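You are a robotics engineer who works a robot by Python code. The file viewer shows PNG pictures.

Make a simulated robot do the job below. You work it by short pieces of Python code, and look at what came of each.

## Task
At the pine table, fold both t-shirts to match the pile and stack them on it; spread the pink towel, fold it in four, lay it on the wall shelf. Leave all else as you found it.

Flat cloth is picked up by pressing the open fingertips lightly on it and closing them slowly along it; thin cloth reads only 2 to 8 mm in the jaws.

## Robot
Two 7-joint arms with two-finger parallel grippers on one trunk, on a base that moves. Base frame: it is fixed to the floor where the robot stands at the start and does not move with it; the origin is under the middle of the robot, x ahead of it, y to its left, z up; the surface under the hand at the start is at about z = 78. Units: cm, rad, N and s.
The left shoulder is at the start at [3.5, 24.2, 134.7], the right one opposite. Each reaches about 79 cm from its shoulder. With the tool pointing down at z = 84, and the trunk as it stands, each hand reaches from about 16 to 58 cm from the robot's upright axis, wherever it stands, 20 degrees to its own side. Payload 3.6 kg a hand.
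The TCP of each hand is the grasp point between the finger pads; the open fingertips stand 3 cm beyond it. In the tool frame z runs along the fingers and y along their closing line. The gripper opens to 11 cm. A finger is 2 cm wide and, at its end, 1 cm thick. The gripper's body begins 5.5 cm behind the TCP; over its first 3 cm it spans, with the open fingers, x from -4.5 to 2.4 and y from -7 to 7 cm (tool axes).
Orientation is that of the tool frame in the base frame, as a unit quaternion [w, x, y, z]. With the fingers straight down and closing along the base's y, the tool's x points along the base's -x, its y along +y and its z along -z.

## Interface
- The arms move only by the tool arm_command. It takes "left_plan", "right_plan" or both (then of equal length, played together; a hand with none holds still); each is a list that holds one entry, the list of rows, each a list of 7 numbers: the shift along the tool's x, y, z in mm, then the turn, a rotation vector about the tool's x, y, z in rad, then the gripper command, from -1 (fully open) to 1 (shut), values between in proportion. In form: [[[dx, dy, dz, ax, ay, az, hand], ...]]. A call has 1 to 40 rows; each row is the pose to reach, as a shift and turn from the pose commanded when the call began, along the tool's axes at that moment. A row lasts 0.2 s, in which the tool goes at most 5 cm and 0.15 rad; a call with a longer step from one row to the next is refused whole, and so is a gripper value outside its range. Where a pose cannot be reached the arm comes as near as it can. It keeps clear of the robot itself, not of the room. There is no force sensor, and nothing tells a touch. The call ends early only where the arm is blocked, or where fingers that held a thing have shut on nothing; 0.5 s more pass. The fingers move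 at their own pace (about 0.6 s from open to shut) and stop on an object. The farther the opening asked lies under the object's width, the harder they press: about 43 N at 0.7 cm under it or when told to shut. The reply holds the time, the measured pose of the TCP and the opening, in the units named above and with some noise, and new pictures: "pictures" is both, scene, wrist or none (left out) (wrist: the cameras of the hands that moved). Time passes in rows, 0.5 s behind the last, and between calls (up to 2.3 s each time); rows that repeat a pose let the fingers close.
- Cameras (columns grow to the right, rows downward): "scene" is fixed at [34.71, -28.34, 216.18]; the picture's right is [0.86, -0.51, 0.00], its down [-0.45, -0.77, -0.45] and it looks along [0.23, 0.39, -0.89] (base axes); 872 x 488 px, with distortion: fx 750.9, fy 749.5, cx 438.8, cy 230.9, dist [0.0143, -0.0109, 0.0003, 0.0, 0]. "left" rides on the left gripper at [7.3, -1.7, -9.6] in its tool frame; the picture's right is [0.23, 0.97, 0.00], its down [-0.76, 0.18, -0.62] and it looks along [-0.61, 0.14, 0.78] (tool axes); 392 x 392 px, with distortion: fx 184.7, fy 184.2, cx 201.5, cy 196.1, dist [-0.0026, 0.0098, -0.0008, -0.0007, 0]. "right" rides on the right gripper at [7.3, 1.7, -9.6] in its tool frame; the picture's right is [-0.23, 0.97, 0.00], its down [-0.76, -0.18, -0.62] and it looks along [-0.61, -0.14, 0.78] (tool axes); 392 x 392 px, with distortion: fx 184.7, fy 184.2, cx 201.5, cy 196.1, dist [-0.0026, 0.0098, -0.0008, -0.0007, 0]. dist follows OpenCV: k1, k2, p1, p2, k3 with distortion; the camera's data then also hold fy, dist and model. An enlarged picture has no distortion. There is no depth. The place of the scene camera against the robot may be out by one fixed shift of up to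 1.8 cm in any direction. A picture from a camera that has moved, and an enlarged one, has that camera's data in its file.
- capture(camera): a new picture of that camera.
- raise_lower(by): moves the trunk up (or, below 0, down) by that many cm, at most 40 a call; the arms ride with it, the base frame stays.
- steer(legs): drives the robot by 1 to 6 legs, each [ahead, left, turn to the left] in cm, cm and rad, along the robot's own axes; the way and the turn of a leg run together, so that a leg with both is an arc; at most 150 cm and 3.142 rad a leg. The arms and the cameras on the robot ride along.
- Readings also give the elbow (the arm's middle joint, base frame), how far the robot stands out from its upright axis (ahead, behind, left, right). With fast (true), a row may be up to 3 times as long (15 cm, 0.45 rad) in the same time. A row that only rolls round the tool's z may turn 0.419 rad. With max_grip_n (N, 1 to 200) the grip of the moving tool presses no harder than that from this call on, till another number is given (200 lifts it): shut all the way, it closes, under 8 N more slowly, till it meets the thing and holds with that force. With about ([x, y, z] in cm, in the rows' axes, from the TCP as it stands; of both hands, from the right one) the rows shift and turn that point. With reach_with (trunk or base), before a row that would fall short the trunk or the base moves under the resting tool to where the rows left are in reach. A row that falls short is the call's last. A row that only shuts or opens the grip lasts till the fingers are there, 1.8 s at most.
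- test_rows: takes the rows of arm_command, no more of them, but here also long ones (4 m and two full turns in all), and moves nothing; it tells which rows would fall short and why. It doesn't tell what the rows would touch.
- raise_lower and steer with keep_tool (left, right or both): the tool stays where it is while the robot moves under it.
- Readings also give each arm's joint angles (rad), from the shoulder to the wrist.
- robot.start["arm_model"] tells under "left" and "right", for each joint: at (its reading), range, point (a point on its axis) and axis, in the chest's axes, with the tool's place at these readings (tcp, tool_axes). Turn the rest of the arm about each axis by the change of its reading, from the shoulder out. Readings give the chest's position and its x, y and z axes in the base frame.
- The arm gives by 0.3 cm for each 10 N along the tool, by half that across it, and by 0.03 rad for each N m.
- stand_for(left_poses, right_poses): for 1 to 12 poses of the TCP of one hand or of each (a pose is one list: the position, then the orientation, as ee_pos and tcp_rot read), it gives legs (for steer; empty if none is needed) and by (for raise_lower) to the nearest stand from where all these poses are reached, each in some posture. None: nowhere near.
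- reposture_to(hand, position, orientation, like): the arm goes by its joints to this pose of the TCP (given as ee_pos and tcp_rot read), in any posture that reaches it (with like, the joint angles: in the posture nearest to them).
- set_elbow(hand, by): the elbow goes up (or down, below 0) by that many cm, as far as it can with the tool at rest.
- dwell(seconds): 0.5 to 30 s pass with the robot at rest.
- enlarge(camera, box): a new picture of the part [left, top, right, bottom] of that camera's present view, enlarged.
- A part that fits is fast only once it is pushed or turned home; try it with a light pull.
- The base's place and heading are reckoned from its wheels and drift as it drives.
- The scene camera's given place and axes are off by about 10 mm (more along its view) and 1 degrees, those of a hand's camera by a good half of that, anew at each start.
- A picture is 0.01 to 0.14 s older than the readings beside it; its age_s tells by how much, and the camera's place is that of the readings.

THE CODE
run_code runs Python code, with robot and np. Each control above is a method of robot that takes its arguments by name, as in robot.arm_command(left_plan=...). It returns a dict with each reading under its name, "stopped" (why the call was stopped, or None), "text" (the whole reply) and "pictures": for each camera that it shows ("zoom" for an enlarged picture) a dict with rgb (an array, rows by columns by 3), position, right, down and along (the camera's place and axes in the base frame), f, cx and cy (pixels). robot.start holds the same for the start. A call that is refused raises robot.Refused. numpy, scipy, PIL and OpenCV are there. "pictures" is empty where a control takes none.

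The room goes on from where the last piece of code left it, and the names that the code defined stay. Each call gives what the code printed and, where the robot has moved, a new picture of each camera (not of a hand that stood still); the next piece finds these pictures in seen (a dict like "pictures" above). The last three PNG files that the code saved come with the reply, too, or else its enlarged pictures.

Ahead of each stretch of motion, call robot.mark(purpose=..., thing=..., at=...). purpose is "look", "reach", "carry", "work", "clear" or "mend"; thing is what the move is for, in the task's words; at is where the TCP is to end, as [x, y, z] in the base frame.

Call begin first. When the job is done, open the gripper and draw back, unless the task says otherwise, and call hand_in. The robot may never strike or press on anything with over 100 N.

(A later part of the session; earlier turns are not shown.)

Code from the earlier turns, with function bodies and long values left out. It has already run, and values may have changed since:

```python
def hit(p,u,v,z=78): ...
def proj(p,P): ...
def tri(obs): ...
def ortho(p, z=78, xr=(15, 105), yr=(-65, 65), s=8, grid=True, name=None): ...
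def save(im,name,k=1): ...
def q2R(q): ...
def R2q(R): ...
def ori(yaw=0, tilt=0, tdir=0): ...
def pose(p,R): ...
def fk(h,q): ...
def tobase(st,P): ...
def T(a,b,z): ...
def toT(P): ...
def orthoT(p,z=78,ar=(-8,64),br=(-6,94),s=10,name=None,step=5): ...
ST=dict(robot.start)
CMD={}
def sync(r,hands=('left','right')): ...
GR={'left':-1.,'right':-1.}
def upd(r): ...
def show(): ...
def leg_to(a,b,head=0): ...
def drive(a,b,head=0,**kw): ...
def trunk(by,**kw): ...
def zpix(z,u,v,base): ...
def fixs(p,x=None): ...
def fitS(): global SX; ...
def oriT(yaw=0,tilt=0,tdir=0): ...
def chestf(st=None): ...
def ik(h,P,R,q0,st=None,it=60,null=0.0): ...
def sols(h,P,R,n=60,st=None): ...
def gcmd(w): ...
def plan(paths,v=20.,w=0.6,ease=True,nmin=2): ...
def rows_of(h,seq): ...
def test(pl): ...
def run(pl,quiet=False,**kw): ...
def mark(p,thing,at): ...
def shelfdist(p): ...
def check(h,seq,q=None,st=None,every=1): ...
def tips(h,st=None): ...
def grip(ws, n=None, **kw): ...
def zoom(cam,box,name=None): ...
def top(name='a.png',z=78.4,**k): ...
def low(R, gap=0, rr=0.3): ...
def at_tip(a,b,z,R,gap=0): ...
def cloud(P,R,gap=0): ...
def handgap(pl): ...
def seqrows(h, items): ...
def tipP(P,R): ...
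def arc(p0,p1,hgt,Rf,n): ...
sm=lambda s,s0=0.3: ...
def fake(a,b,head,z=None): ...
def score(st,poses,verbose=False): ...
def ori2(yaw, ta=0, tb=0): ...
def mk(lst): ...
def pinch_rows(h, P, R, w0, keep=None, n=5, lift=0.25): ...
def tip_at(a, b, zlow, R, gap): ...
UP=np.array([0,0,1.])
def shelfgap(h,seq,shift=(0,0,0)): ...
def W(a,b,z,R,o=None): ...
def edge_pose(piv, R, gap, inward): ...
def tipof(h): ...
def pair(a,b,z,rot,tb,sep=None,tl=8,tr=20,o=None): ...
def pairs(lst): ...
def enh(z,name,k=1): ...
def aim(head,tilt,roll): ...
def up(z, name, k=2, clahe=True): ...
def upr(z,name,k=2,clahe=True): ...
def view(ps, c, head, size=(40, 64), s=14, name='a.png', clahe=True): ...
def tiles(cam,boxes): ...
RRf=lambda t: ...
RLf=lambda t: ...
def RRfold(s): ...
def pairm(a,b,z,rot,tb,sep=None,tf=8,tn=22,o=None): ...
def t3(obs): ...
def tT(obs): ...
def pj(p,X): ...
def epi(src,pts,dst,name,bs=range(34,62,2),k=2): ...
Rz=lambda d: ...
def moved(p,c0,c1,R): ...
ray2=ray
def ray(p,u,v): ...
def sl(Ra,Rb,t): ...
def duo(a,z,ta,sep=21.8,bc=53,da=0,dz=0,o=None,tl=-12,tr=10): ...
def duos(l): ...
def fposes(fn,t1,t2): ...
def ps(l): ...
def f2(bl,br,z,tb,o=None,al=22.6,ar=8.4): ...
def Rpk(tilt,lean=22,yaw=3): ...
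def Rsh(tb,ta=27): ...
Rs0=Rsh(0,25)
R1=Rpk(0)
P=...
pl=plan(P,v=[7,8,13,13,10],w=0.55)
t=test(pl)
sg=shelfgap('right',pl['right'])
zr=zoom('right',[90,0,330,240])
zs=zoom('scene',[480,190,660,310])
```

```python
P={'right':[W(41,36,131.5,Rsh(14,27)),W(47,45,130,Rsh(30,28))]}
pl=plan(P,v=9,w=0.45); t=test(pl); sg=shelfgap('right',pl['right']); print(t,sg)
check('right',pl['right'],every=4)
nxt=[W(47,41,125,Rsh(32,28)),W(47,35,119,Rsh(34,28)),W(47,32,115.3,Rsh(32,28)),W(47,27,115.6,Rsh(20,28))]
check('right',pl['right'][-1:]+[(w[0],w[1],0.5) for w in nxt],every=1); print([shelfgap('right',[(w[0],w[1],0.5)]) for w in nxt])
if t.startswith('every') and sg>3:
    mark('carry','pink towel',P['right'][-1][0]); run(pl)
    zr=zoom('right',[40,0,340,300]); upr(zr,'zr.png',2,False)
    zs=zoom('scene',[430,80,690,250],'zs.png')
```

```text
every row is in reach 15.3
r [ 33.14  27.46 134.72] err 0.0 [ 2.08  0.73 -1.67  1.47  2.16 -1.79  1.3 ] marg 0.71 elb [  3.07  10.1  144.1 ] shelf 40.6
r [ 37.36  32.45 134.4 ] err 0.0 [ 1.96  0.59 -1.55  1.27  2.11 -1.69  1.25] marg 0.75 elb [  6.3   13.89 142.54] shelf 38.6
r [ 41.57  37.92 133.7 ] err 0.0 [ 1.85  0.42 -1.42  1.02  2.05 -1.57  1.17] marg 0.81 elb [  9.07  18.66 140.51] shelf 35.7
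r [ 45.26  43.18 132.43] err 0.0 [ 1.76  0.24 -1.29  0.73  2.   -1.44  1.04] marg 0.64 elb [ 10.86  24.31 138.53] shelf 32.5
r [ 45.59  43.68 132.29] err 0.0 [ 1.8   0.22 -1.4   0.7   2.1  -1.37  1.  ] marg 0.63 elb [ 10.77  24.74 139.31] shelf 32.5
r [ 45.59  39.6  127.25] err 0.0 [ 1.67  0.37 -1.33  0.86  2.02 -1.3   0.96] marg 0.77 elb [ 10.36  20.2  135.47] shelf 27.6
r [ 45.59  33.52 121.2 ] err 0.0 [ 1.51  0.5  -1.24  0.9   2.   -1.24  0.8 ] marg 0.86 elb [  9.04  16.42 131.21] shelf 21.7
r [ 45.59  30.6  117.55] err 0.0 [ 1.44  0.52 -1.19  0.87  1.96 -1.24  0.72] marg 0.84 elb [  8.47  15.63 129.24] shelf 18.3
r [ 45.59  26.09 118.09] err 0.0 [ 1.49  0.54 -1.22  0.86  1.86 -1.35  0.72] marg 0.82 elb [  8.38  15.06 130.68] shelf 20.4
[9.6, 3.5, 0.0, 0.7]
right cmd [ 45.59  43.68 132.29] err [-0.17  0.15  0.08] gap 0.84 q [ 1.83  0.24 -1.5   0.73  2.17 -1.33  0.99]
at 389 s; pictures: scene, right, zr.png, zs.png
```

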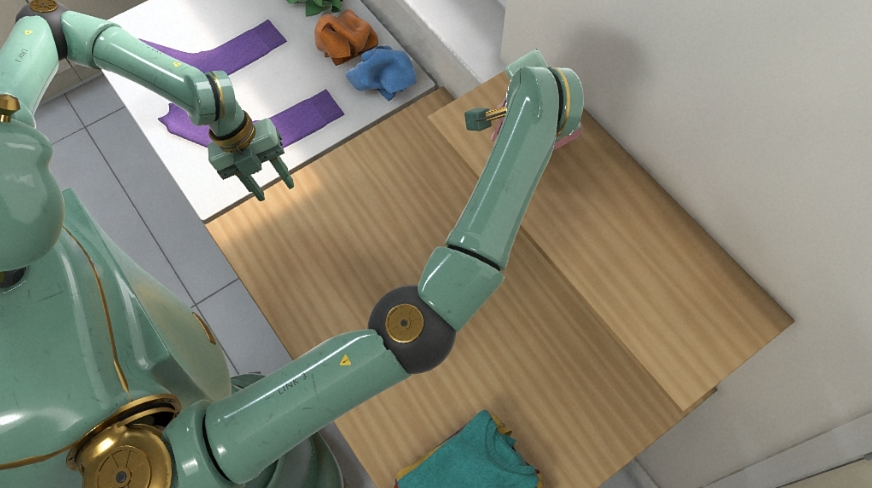

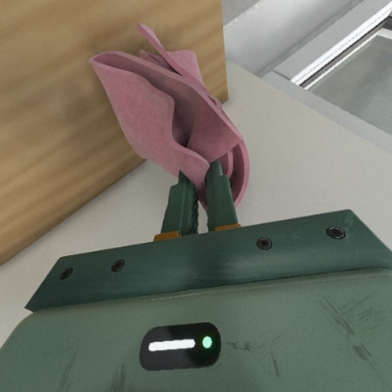

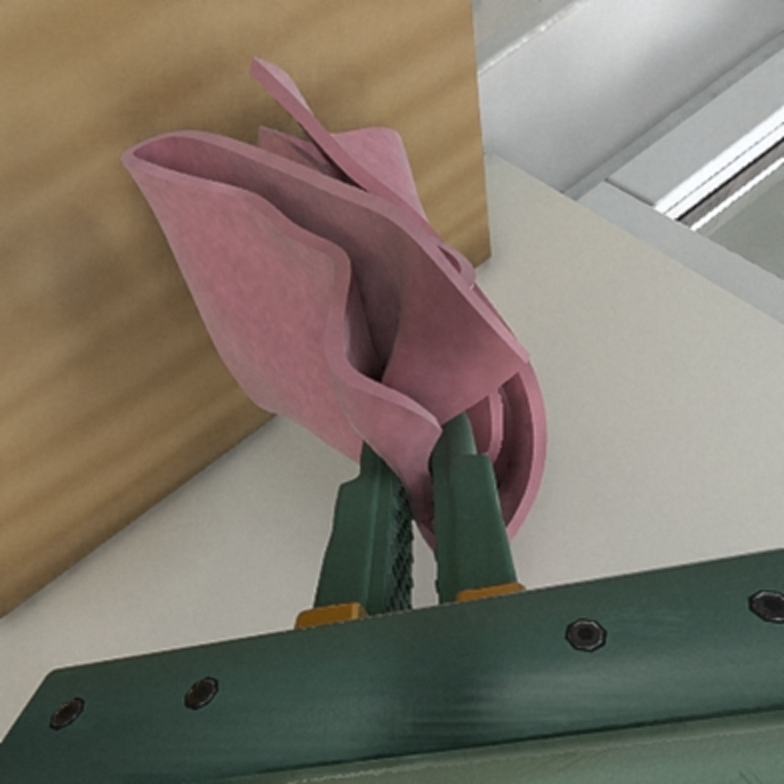

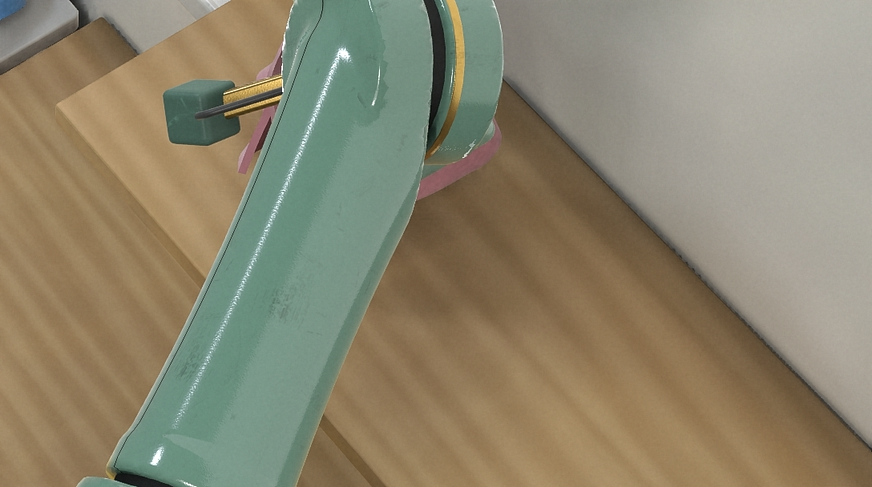

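```python
print(tT([(zr,258/2,62/2),(zs,243,172)]))
for nm,p,uv,zs_ in [('spine bottom',zs,(2*498,2*140),(119,117,115)),('edge',zs,(2*420,2*197),(119,117,115)),('L2 bottom',zr,(260,130),(119,117,115)),('L4 bottom',zr,(125,158),(119,117,115)),('spine bottom r',zr,(262,408),(119,117,115)),('bulge',zr,(395,130),(121,119,117))]:
    o,d=ray2(p,uv[0]/2,uv[1]/2); print(nm,[toT(o+d*(z-o[2])/d[2]).round(1) for z in zs_])
orthoT(zr,113,(36,62),(34,64),24,'o1.png',2)
```

```text
(array([ 43.1,  49.5, 115.2]), array([0.05, 0.05]), 16.0)
spine bottom [array([ 53.6,  41.3, 119. ]), array([ 54.8,  42.1, 117. ]), array([ 56. ,  42.9, 115. ])]
edge [array([ 47.9,  40.9, 119. ]), array([ 49. ,  41.7, 117. ]), array([ 50. ,  42.6, 115. ])]
L2 bottom [array([ 43.2,  47.5, 119. ]), array([ 44.1,  48. , 117. ]), array([ 45. ,  48.5, 115. ])]
L4 bottom [array([ 41.8,  43.3, 119. ]), array([ 42.6,  43.4, 117. ]), array([ 43.4,  43.4, 115. ])]
spine bottom r [array([ 53.1,  41.5, 119. ]), array([ 55.1,  41.3, 117. ]), array([ 57.1,  41.2, 115. ])]
bulge [array([ 44.4,  51.3, 121. ]), array([ 45.6,  52.3, 119. ]), array([ 46.8,  53.4, 117. ])]
at 389 s; pictures: o1.png
```

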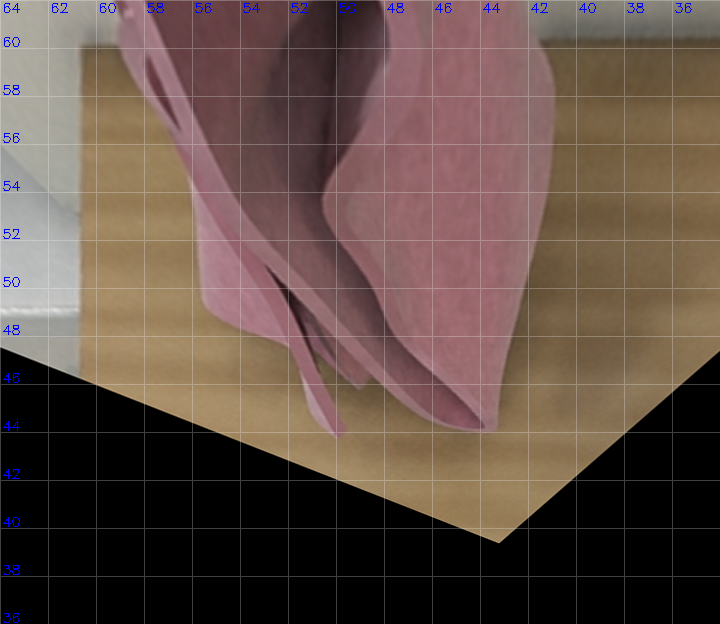

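```python
P={'right':[W(47,44.2,127.4,Rsh(30,28)),W(47,41.5,126.0,Rsh(30,28)),W(47,38.5,125.1,Rsh(30,28)),W(47,35,123.7,Rsh(30,28))]}
pl=plan(P,v=6,w=0.45); t=test(pl); print(t)
if t.startswith('every'):
    mark('carry','pink towel',P['right'][-1][0]); run(pl)
    zr=zoom('right',[60,0,360,300]); upr(zr,'zr.png',2,False)
    zs=zoom('scene',[450,90,690,250],'zs.png')
    orthoT(zr,113.5,(36,62),(26,56),24,'o1.png',2)
```

```text
every row is in reach
right cmd [ 45.59  33.68 125.99] err [-0.15  0.1   0.12] gap 0.84 q [ 1.72  0.49 -1.49  0.88  2.16 -1.26  0.84]
at 392 s; pictures: scene, right, zr.png, zs.png, o1.png
```

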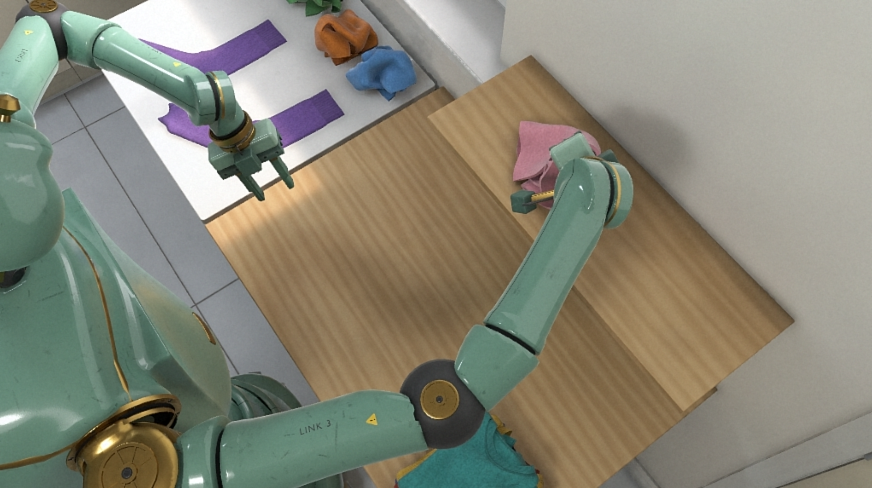

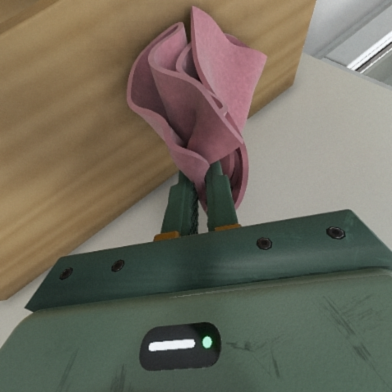

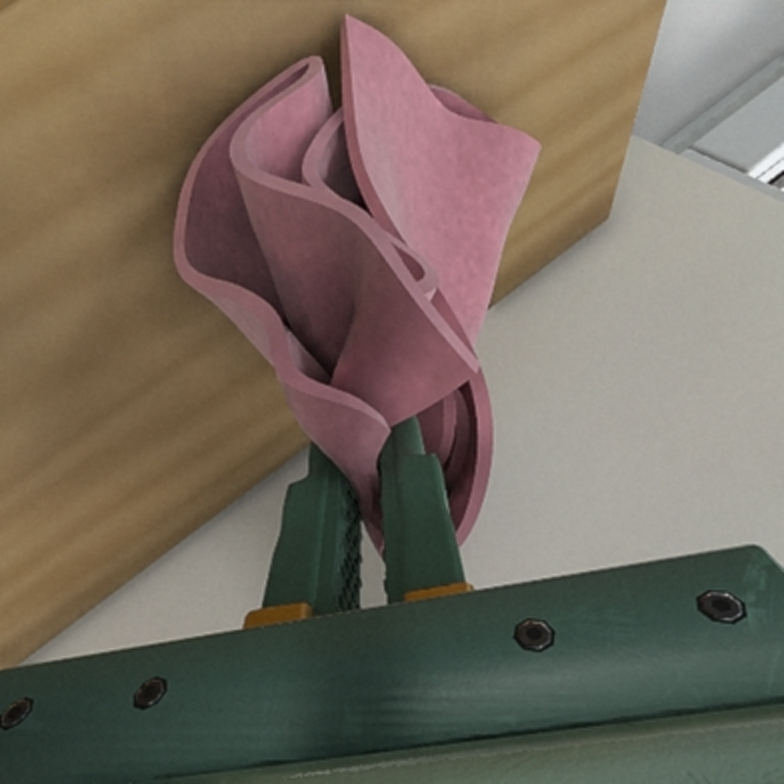

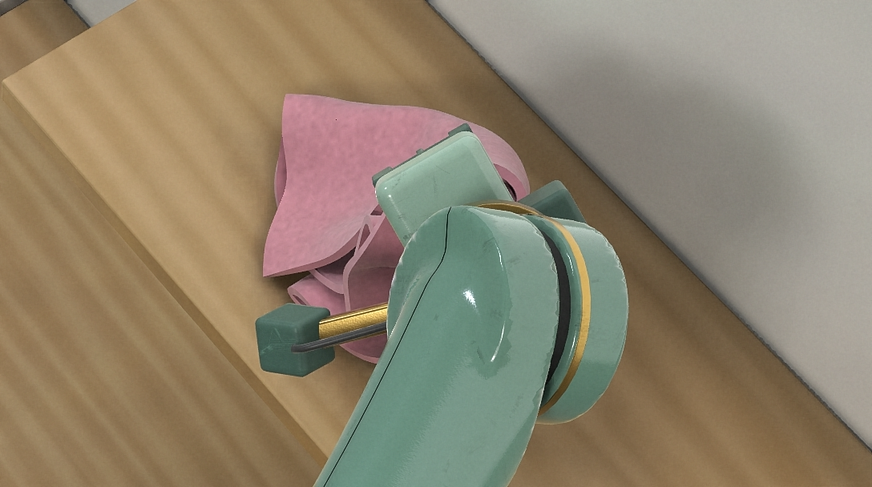

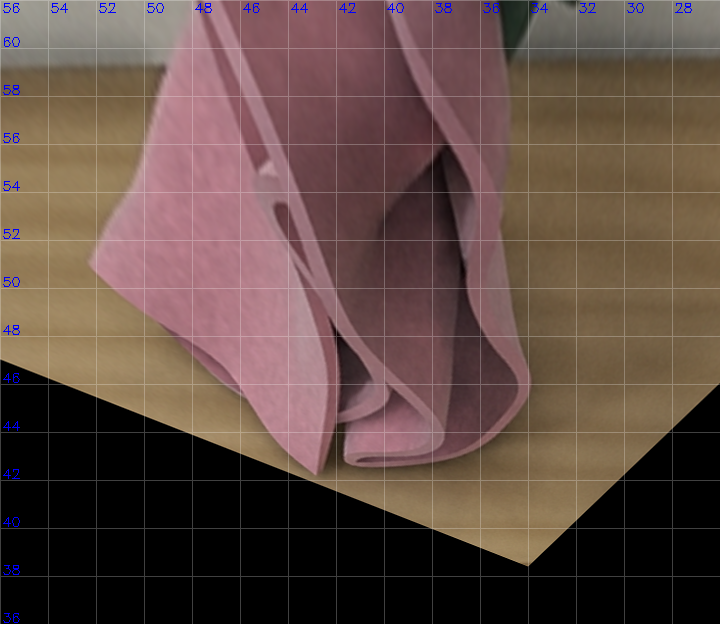

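```python
P={'right':[W(47,31.3,121,Rsh(29,28)),W(47,28,117.7,Rsh(27,28)),W(47,26.3,115.4,Rsh(25,28))]}
pl=plan(P,v=5,w=0.45); t=test(pl); print(t)
if t.startswith('every'):
    mark('carry','pink towel',P['right'][-1][0]); run(pl)
    zr=zoom('right',[92,0,392,300]); upr(zr,'zr.png',2,False)
    zs=zoom('scene',[470,110,710,270],'zs.png')
    orthoT(zs,114,(36,62),(18,52),24,'o1.png',2)
```

```text
every row is in reach
right cmd [ 45.59  25.18 117.8 ] err [-0.11  0.06  0.14] gap 0.86 q [ 1.59  0.59 -1.5   0.84  2.13 -1.19  0.61]
at 396 s; pictures: scene, right, zr.png, zs.png, o1.png
```

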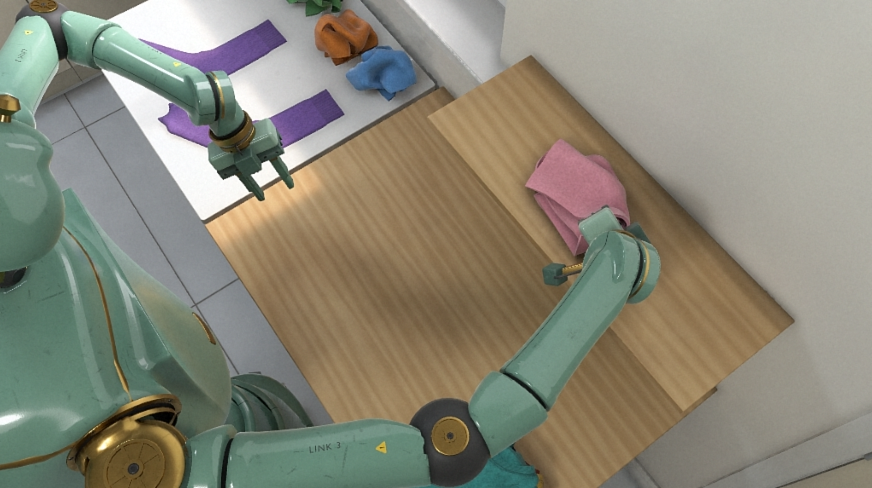

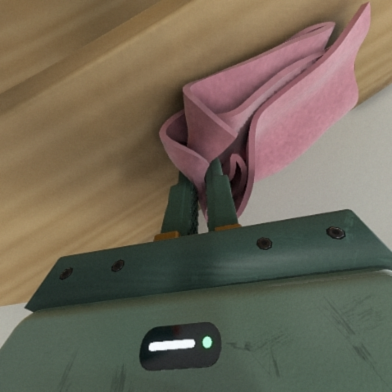

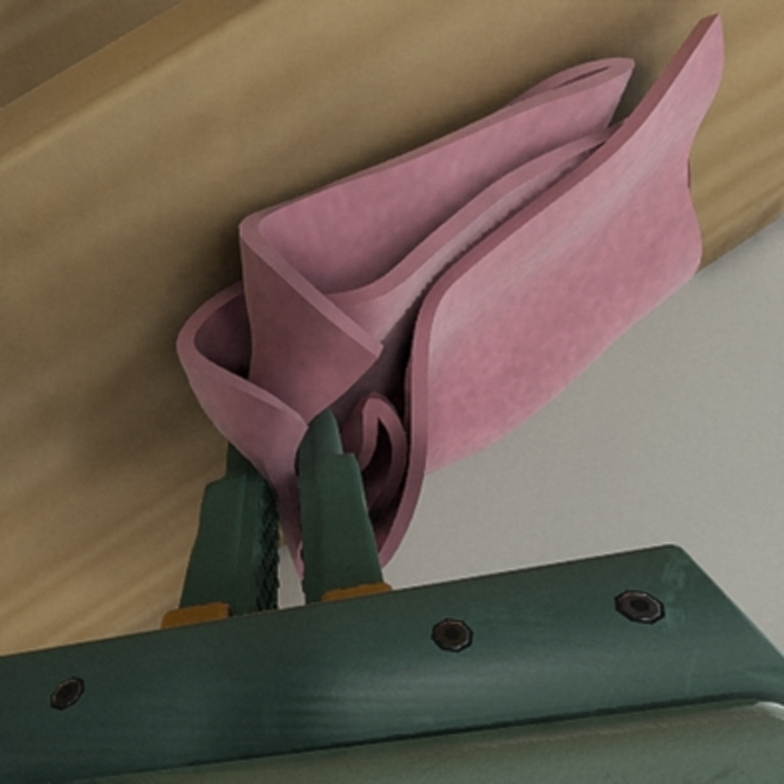

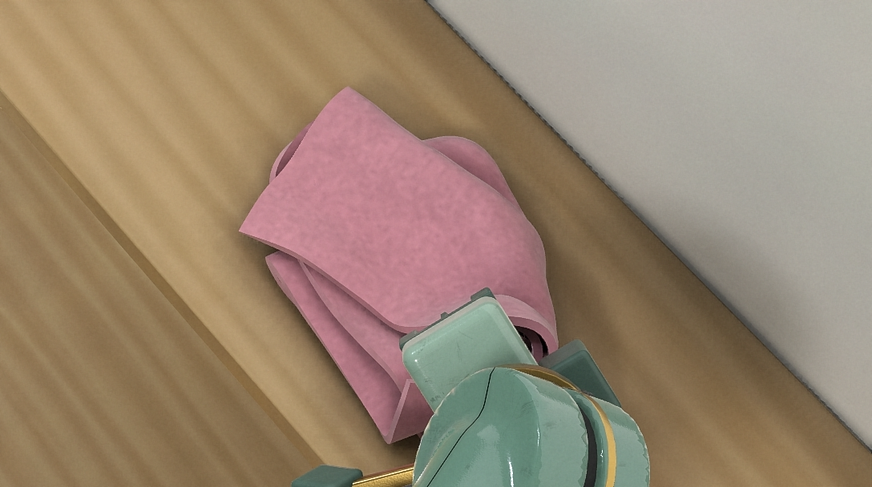

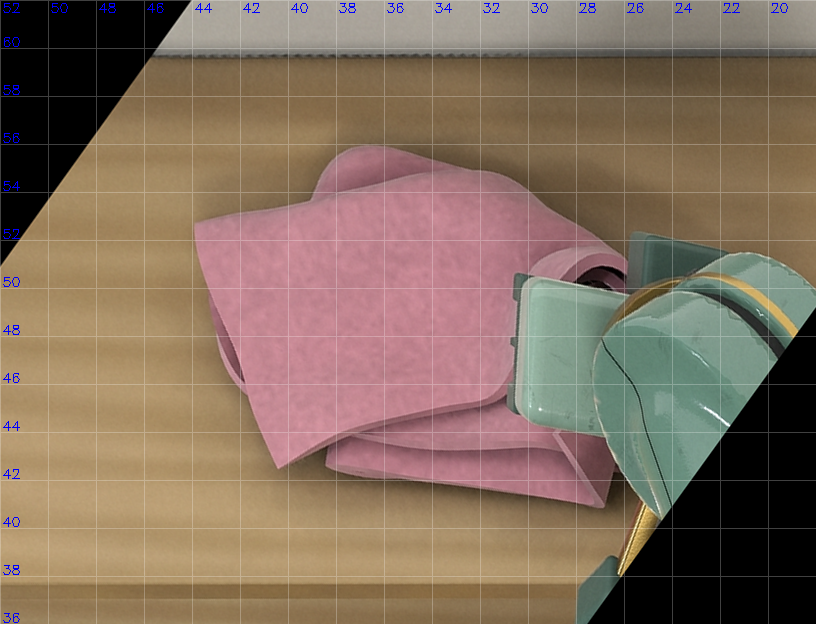

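```python
P={'right':[W(47,25.4,115.5,Rsh(20,28),2.2),W(47,23.3,115.5,Rsh(10,28),3.2),W(47,20,115.5,Rsh(3,28),3.2),W(46.5,19.8,118,Rsh(3,28),3.4),W(42,23,124,Rsh(5,28),4)]}
pl=plan(P,v=[4,5,5,7,10],w=0.45); t=test(pl); print(t)
if t.startswith('every'):
    mark('clear','pink towel',P['right'][-1][0]); run(pl)
    zr=zoom('right',[92,0,392,300]); upr(zr,'zr.png',2,False)
    zs=zoom('scene',[490,120,710,270],'zs.png')
    orthoT(zs,114,(36,62),(16,50),24,'o1.png',2)
```

```text
every row is in reach
right cmd [ 40.59  22.77 126.64] err [-0.16  0.13  0.18] gap 3.86 q [ 1.88  0.72 -1.68  1.22  1.98 -1.46  0.96]
at 399 s; pictures: scene, right, zr.png, zs.png, o1.png
```

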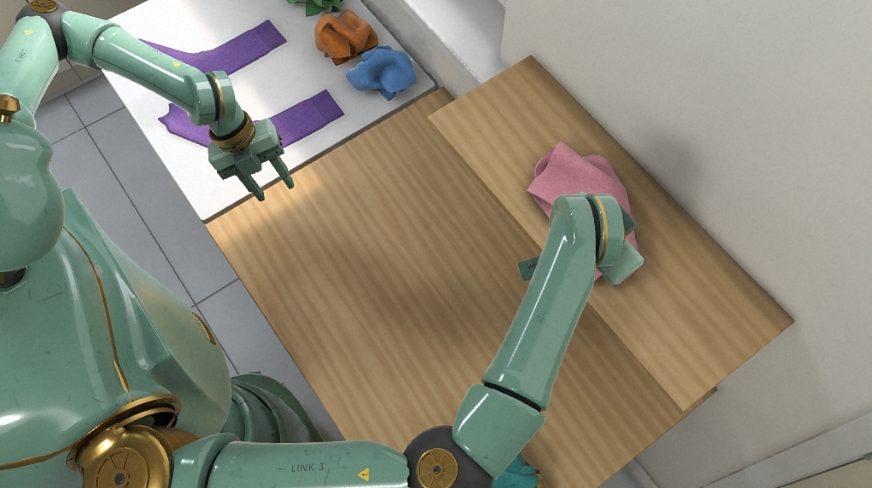

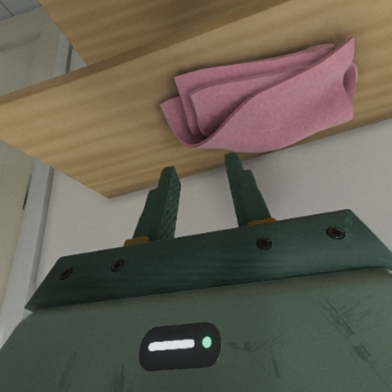

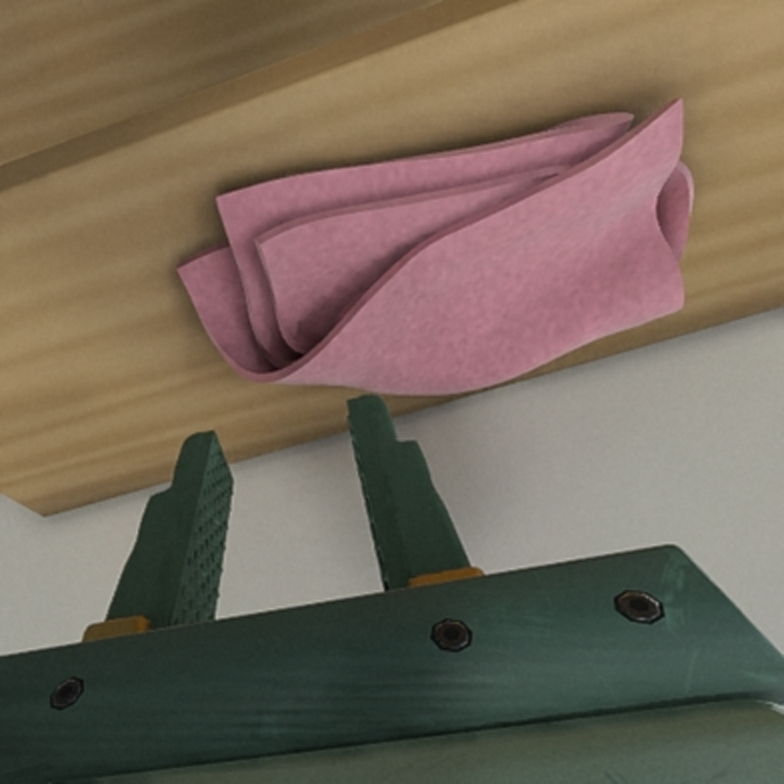

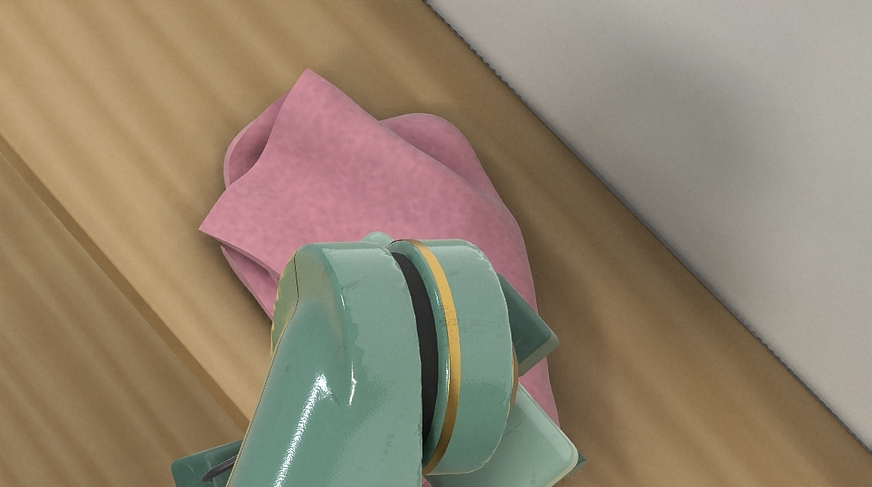

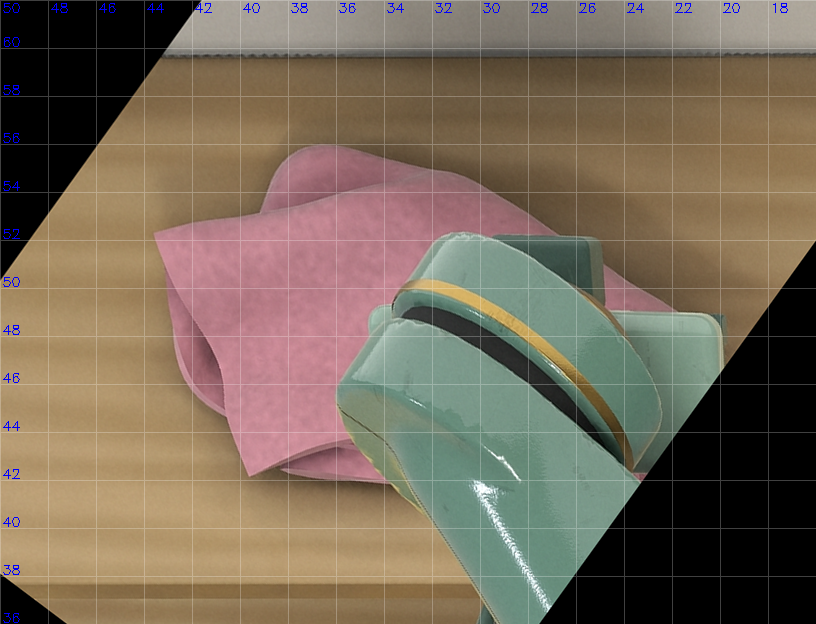

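```python
zr=zoom('right',[150,10,380,240]); upr(zr,'zr.png',2,True)
orthoT(zr,113.8,(36,62),(14,48),26,'o1.png',2)
zs=zoom('scene',[515,135,635,202]); upr(zs,'zs.png',2,True)
print(toT(np.array(zr['position'])))
```

```text
[ 29.49  24.2  132.02]
at 399 s; pictures: zr.png, o1.png, zs.png
```

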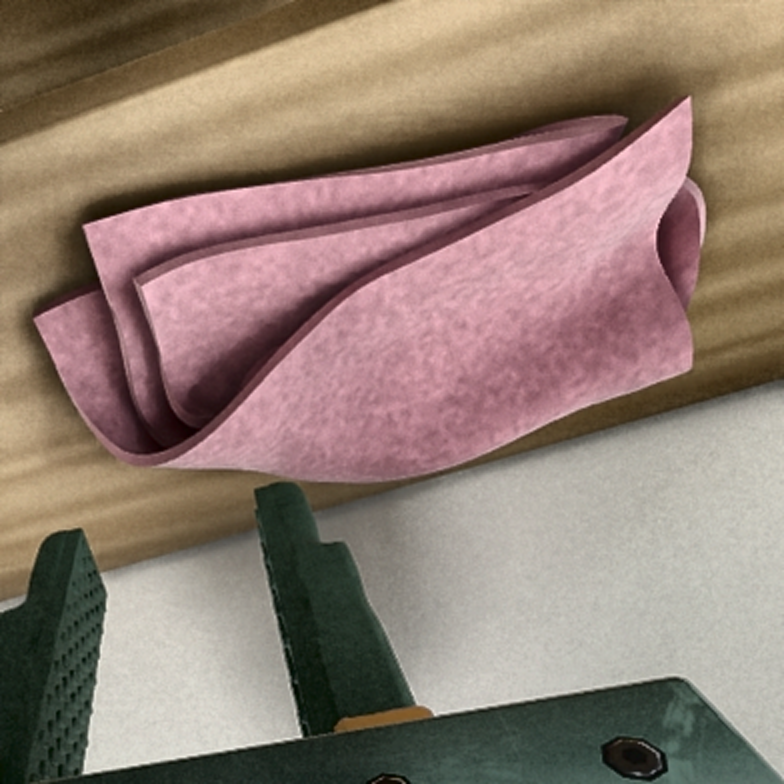

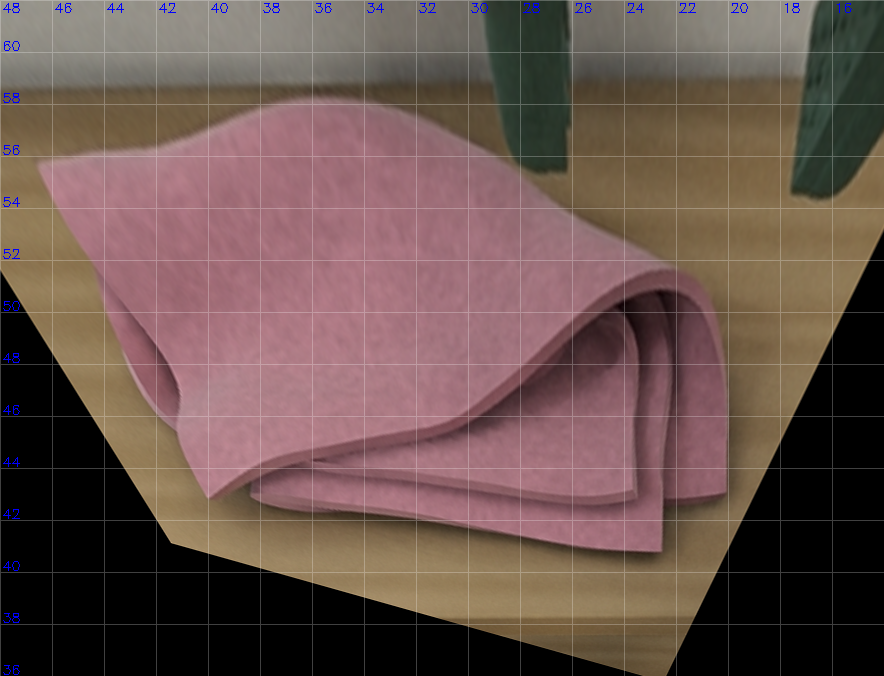

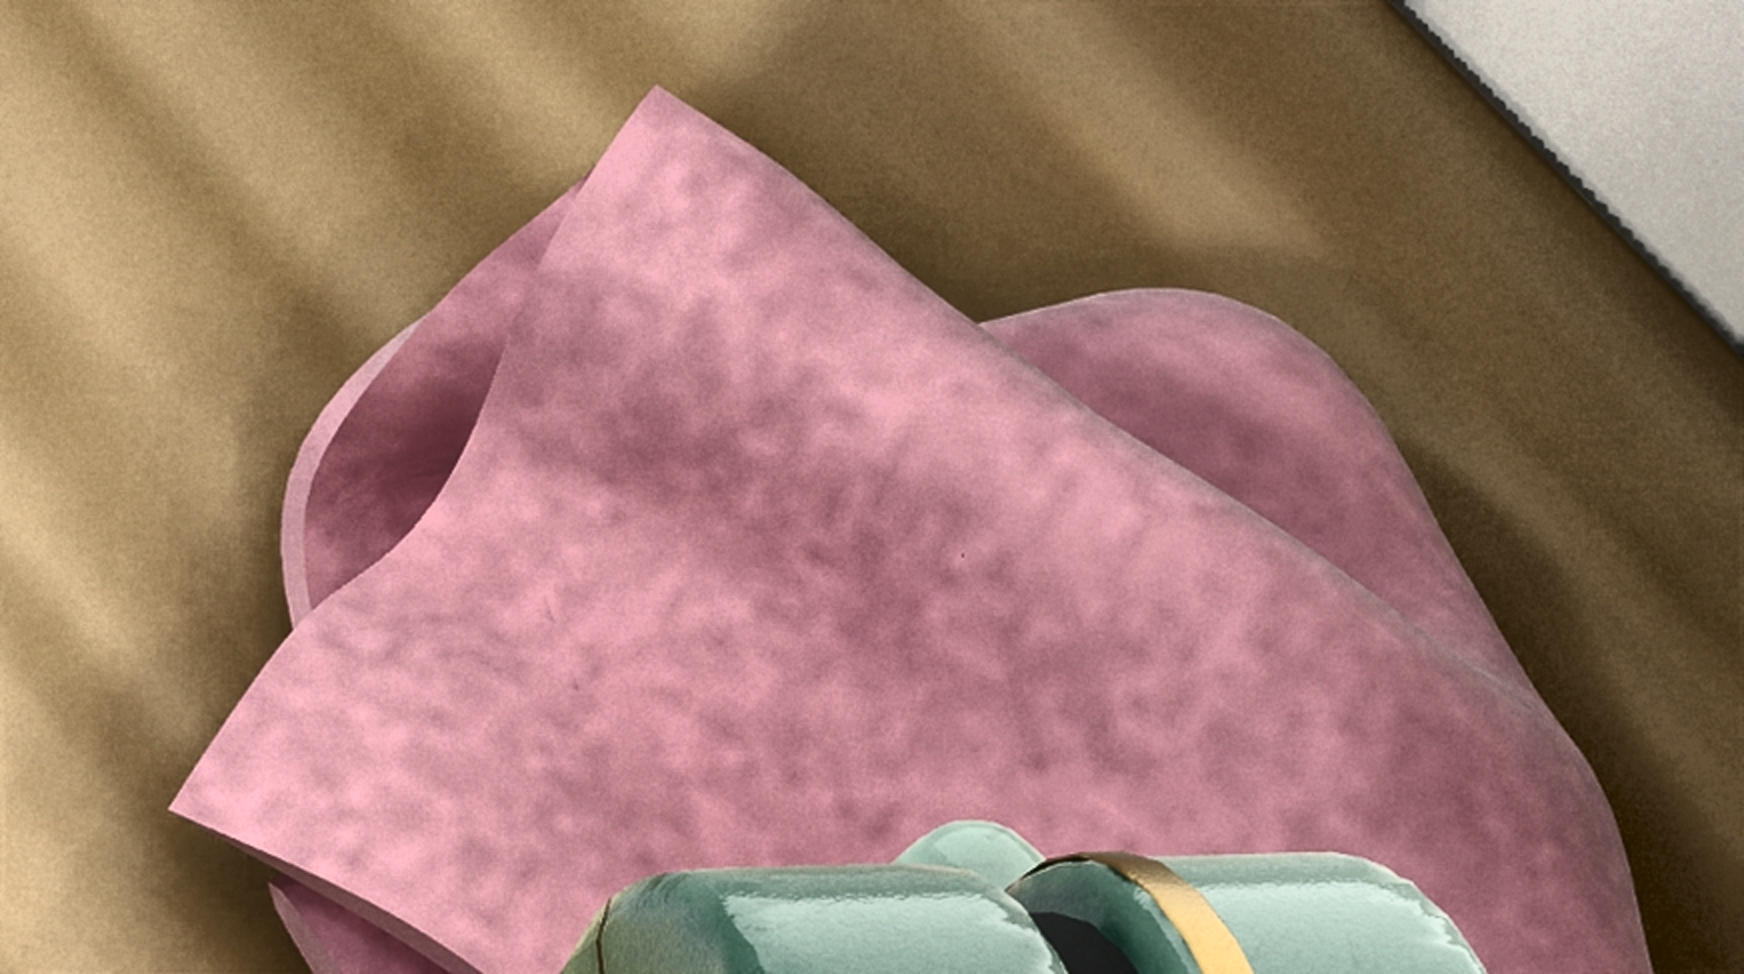

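```python
print('L1',tT([(zr,690/2,97/2),(zs,170/2,808/2)]))
print('L3b',tT([(zr,627/2,119/2),(zs,270/2,884/2)]))
print('pleat',tT([(zr,692/2,370/2),(zs,657/2,87/2)]))
zr_a=zr; zs_a=zs
def Rc(h,t): return Rz(h)@ori2(90,t,0)
P={'right':[W(38,31,124,Rz(-10)@ori2(45,38,0),4),W(36.5,42,120.5,Rc(-22,48),4)]}
pl=plan(P,v=12,w=0.6); t=test(pl); print(t,shelfgap('right',pl['right']),handgap({'right':pl['right'],'left':[(CMD['left'][0],CMD['left'][1],GR['left'])]*len(pl['right'])}))
nx=[W(43,39.3,115.3,Rc(-22,48)),W(42.5,31,120,Rc(5,48)),W(43,22.5,116,Rc(30,48))]
check('right',pl['right'][::3]+[(w[0],w[1],0.5) for w in nx],every=1)
```

```text
L1 (array([ 41.9,  39.2, 114.9]), array([0.17, 0.17]), 18.6)
L3b (array([ 42.5,  38.1, 114.3]), array([0.15, 0.15]), 18.0)
pleat (array([ 50.3,  42. , 117.6]), array([0.02, 0.02]), 21.7)
every row is in reach 5.7 20.0
r [ 40.28  23.13 126.64] err 0.0 [ 1.84  0.72 -1.62  1.23  1.94 -1.49  0.95] marg 0.92 elb [  5.11  10.36 138.67] shelf 30.6
r [ 38.09  26.49 126.57] err 0.0 [ 1.85  0.73 -1.63  1.45  1.79 -1.54  0.93] marg 0.94 elb [  4.88  10.1  138.79] shelf 30.9
r [ 36.3   30.92 126.38] err 0.0 [ 1.85  0.69 -1.64  1.62  1.64 -1.62  0.89] marg 0.89 elb [  5.72  11.31 138.95] shelf 31.0
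r [ 35.11  36.23 125.2 ] err 0.0 [ 1.85  0.54 -1.69  1.67  1.58 -1.76  0.84] marg 0.84 elb [  7.95  15.28 139.26] shelf 30.0
r [ 34.48  42.05 122.84] err 0.0 [ 1.81  0.36 -1.75  1.64  1.52 -1.87  0.77] marg 0.76 elb [ 10.11  20.72 138.58] shelf 27.9
r [ 40.93  40.14 117.31] err 0.0 [ 1.63  0.31 -1.69  1.35  1.26 -1.66  0.49] marg 0.71 elb [ 10.93  22.13 133.2 ] shelf 19.6
r [ 40.28  30.81 122.01] err 0.0 [ 1.67  0.75 -1.6   1.6   1.28 -1.19 -0.28] marg 0.91 elb [  5.17   9.68 134.37] shelf 24.4
r [ 41.07  21.39 118.01] err 0.0 [ 1.52  0.93 -1.49  1.34  1.86 -0.84 -1.52] marg 1.00 elb [  1.27   5.49 131.33] shelf 19.6
at 399 s; pictures: scene
```

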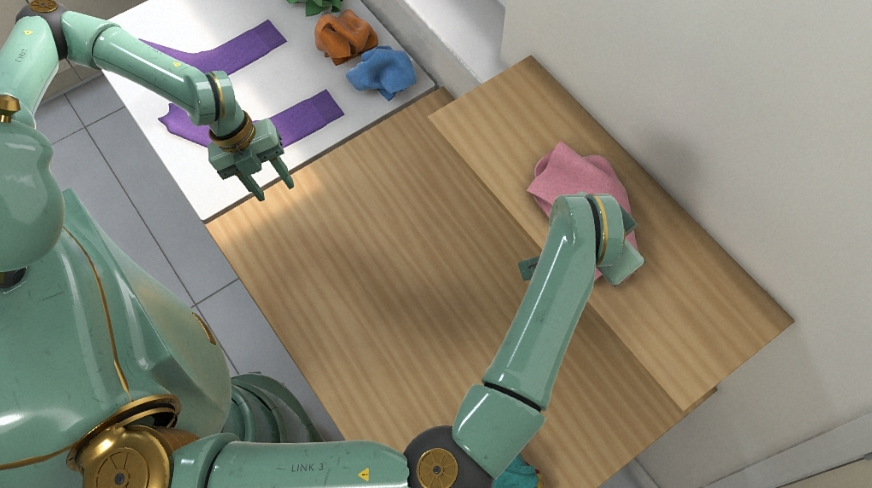

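```python
P={'right':[W(38,31,124,Rz(-15)@ori2(45,38,0),4),W(37.5,43,119.5,Rc(-35,50),3.6)]}
pl=plan(P,v=12,w=0.6); t=test(pl); sg=shelfgap('right',pl['right']); print(t,sg)
if t.startswith('every') and sg>2.7:
    mark('mend','pink towel',P['right'][-1][0]); run(pl)
    zr=zoom('right',[90,40,310,260]); upr(zr,'zr.png',2,True)
    zs=zoom('scene',[490,120,710,290],'zs.png')
```

```text
every row is in reach 4.0
right cmd [ 35.62  44.32 121.43] err [-0.14  0.16  0.08] gap 3.58 q [ 1.91  0.11 -1.97  1.41  1.69 -1.88  0.98]
at 402 s; pictures: scene, right, zr.png, zs.png
```

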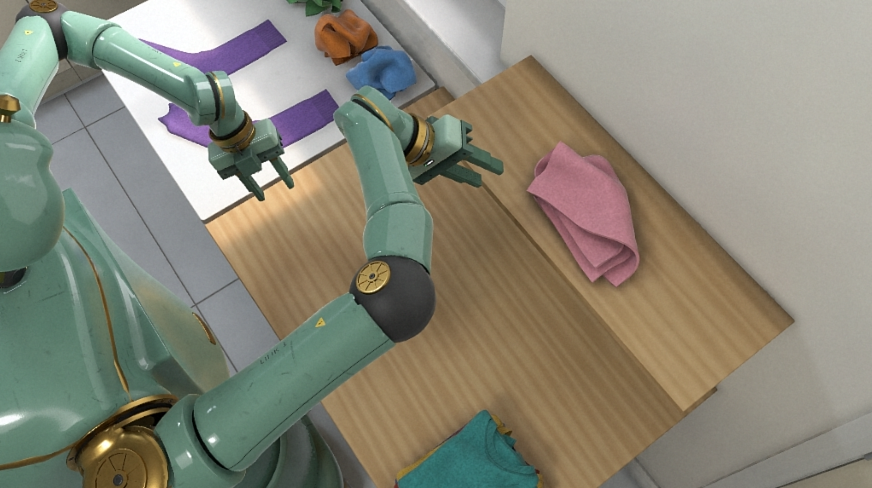

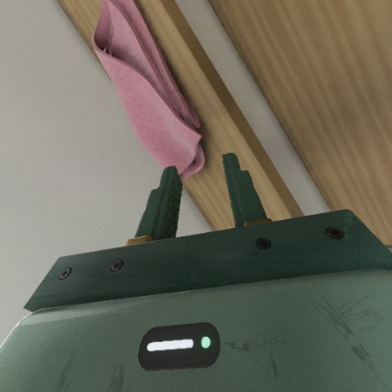

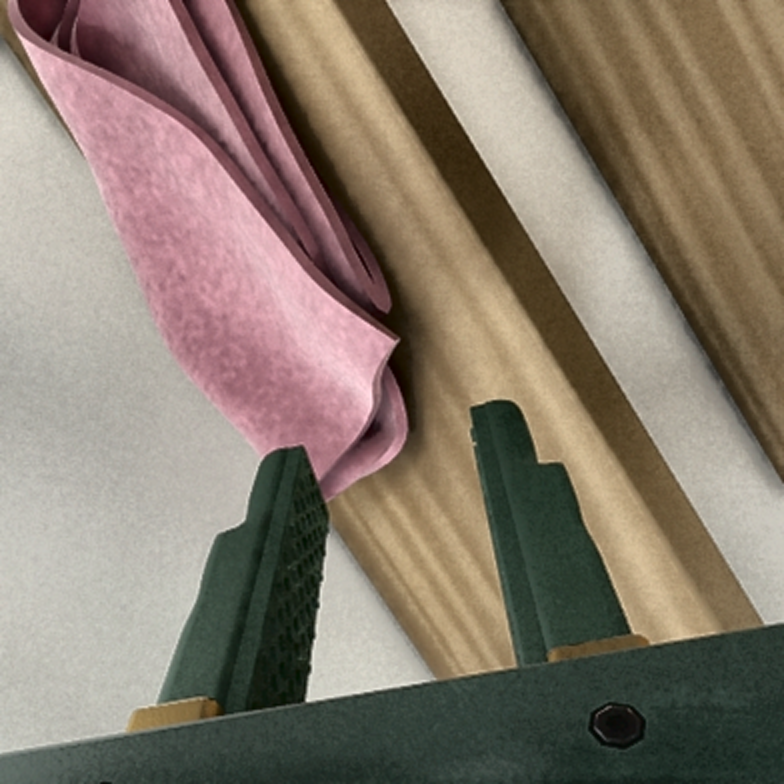

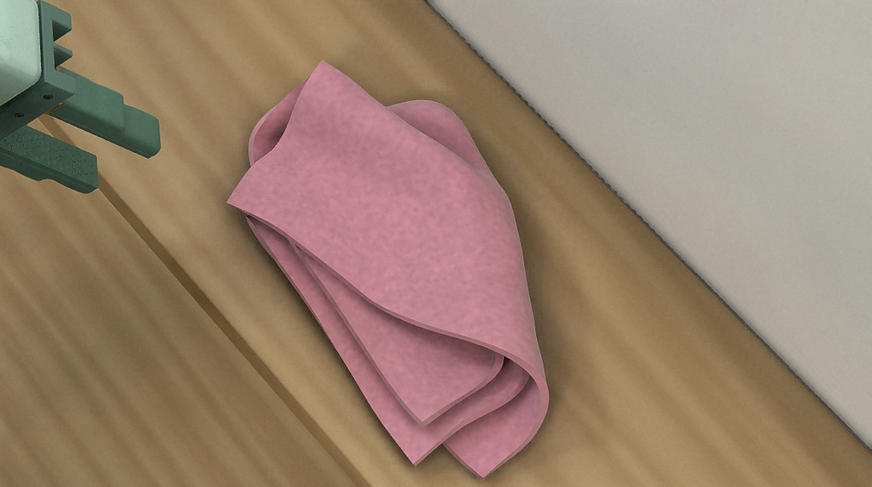

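```python
zq=zoom('right',[160,100,230,170]); upr(zq,'zr.png',2,True)
print('L1',tT([(zr,398/2,340/2),(zr_a,690/2,97/2)]),tT([(zr,398/2,340/2),(zs_a,170/2,808/2)]))
print('L3b',tT([(zr,388/2,310/2),(zr_a,627/2,119/2)]),tT([(zr,388/2,310/2),(zs_a,270/2,884/2)]))
print('loop',tT([(zr,408/2,425/2),(zs_a,283/2,520/2)]))
print('side',tT([(zr,375/2,395/2),(zs_a,400/2,550/2)]))
orthoT(zs,114,(36,62),(14,48),26,'o1.png',2)
print(toT(np.array(zr['position'])))
```

```text
L1 (array([ 42.7,  39.8, 114.3]), array([0.11, 0.11]), 8.0) (array([ 42.1,  39.7, 114.5]), array([0.3, 0.3]), 7.6)
L3b (array([ 43.2,  38.6, 113.6]), array([0.13, 0.13]), 9.3) (array([ 42.7,  38.6, 113.9]), array([0.3, 0.3]), 8.9)
loop (array([ 45.6,  41.9, 114. ]), array([0.23, 0.23]), 9.8)
side (array([ 46. ,  40.5, 114.3]), array([0., 0.]), 10.3)
[ 24.36  43.44 126.42]
at 402 s; pictures: zr.png, o1.png
```

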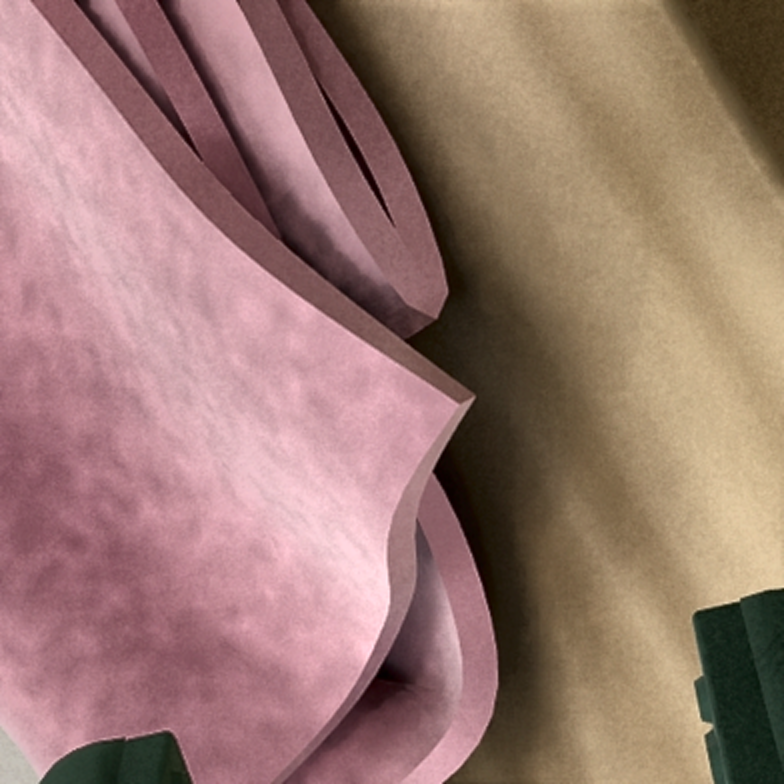

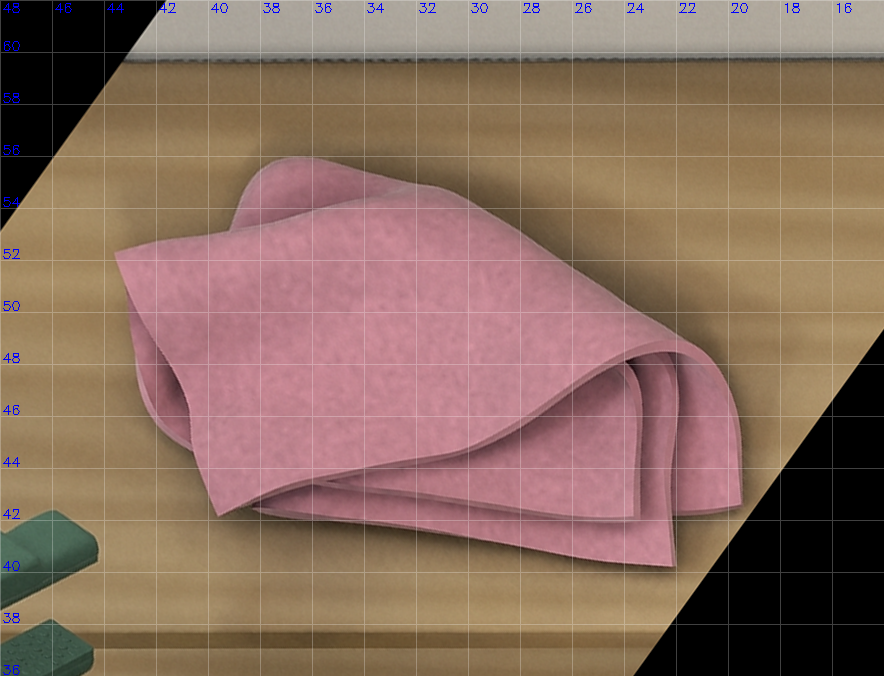

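```python
Rq=Rc(-25,60); cmp_=T(0.14,-0.16,-0.06)-T(0,0,0)
def LP(a,b,z,o,R=None):
    R=Rq if R is None else R
    return (edge_pose(T(a,b,z),R,o,-UP)+cmp_,R,o)
P={'right':[LP(40.3,41.4,115.3,3.0),LP(41.5,40.8,114.05,3.0),LP(42.2,40.5,113.8,3.0)]}
pl=plan(P,v=[5,3,2],w=0.4); t=test(pl); print(t)
if t.startswith('every'):
    mark('mend','pink towel',P['right'][-1][0]); run(pl)
    zq=zoom('right',[150,100,270,220]); upr(zq,'zr.png',2,True)
    zs=zoom('scene',[470,140,610,218],'zs.png')
```

```text
every row is in reach
right cmd [ 40.67  41.12 116.54] err [-0.14  0.16  0.2 ] gap 2.95 q [ 1.78  0.19 -2.05  1.39  1.23 -1.62  0.83]
at 405 s; pictures: scene, right, zr.png, zs.png
```

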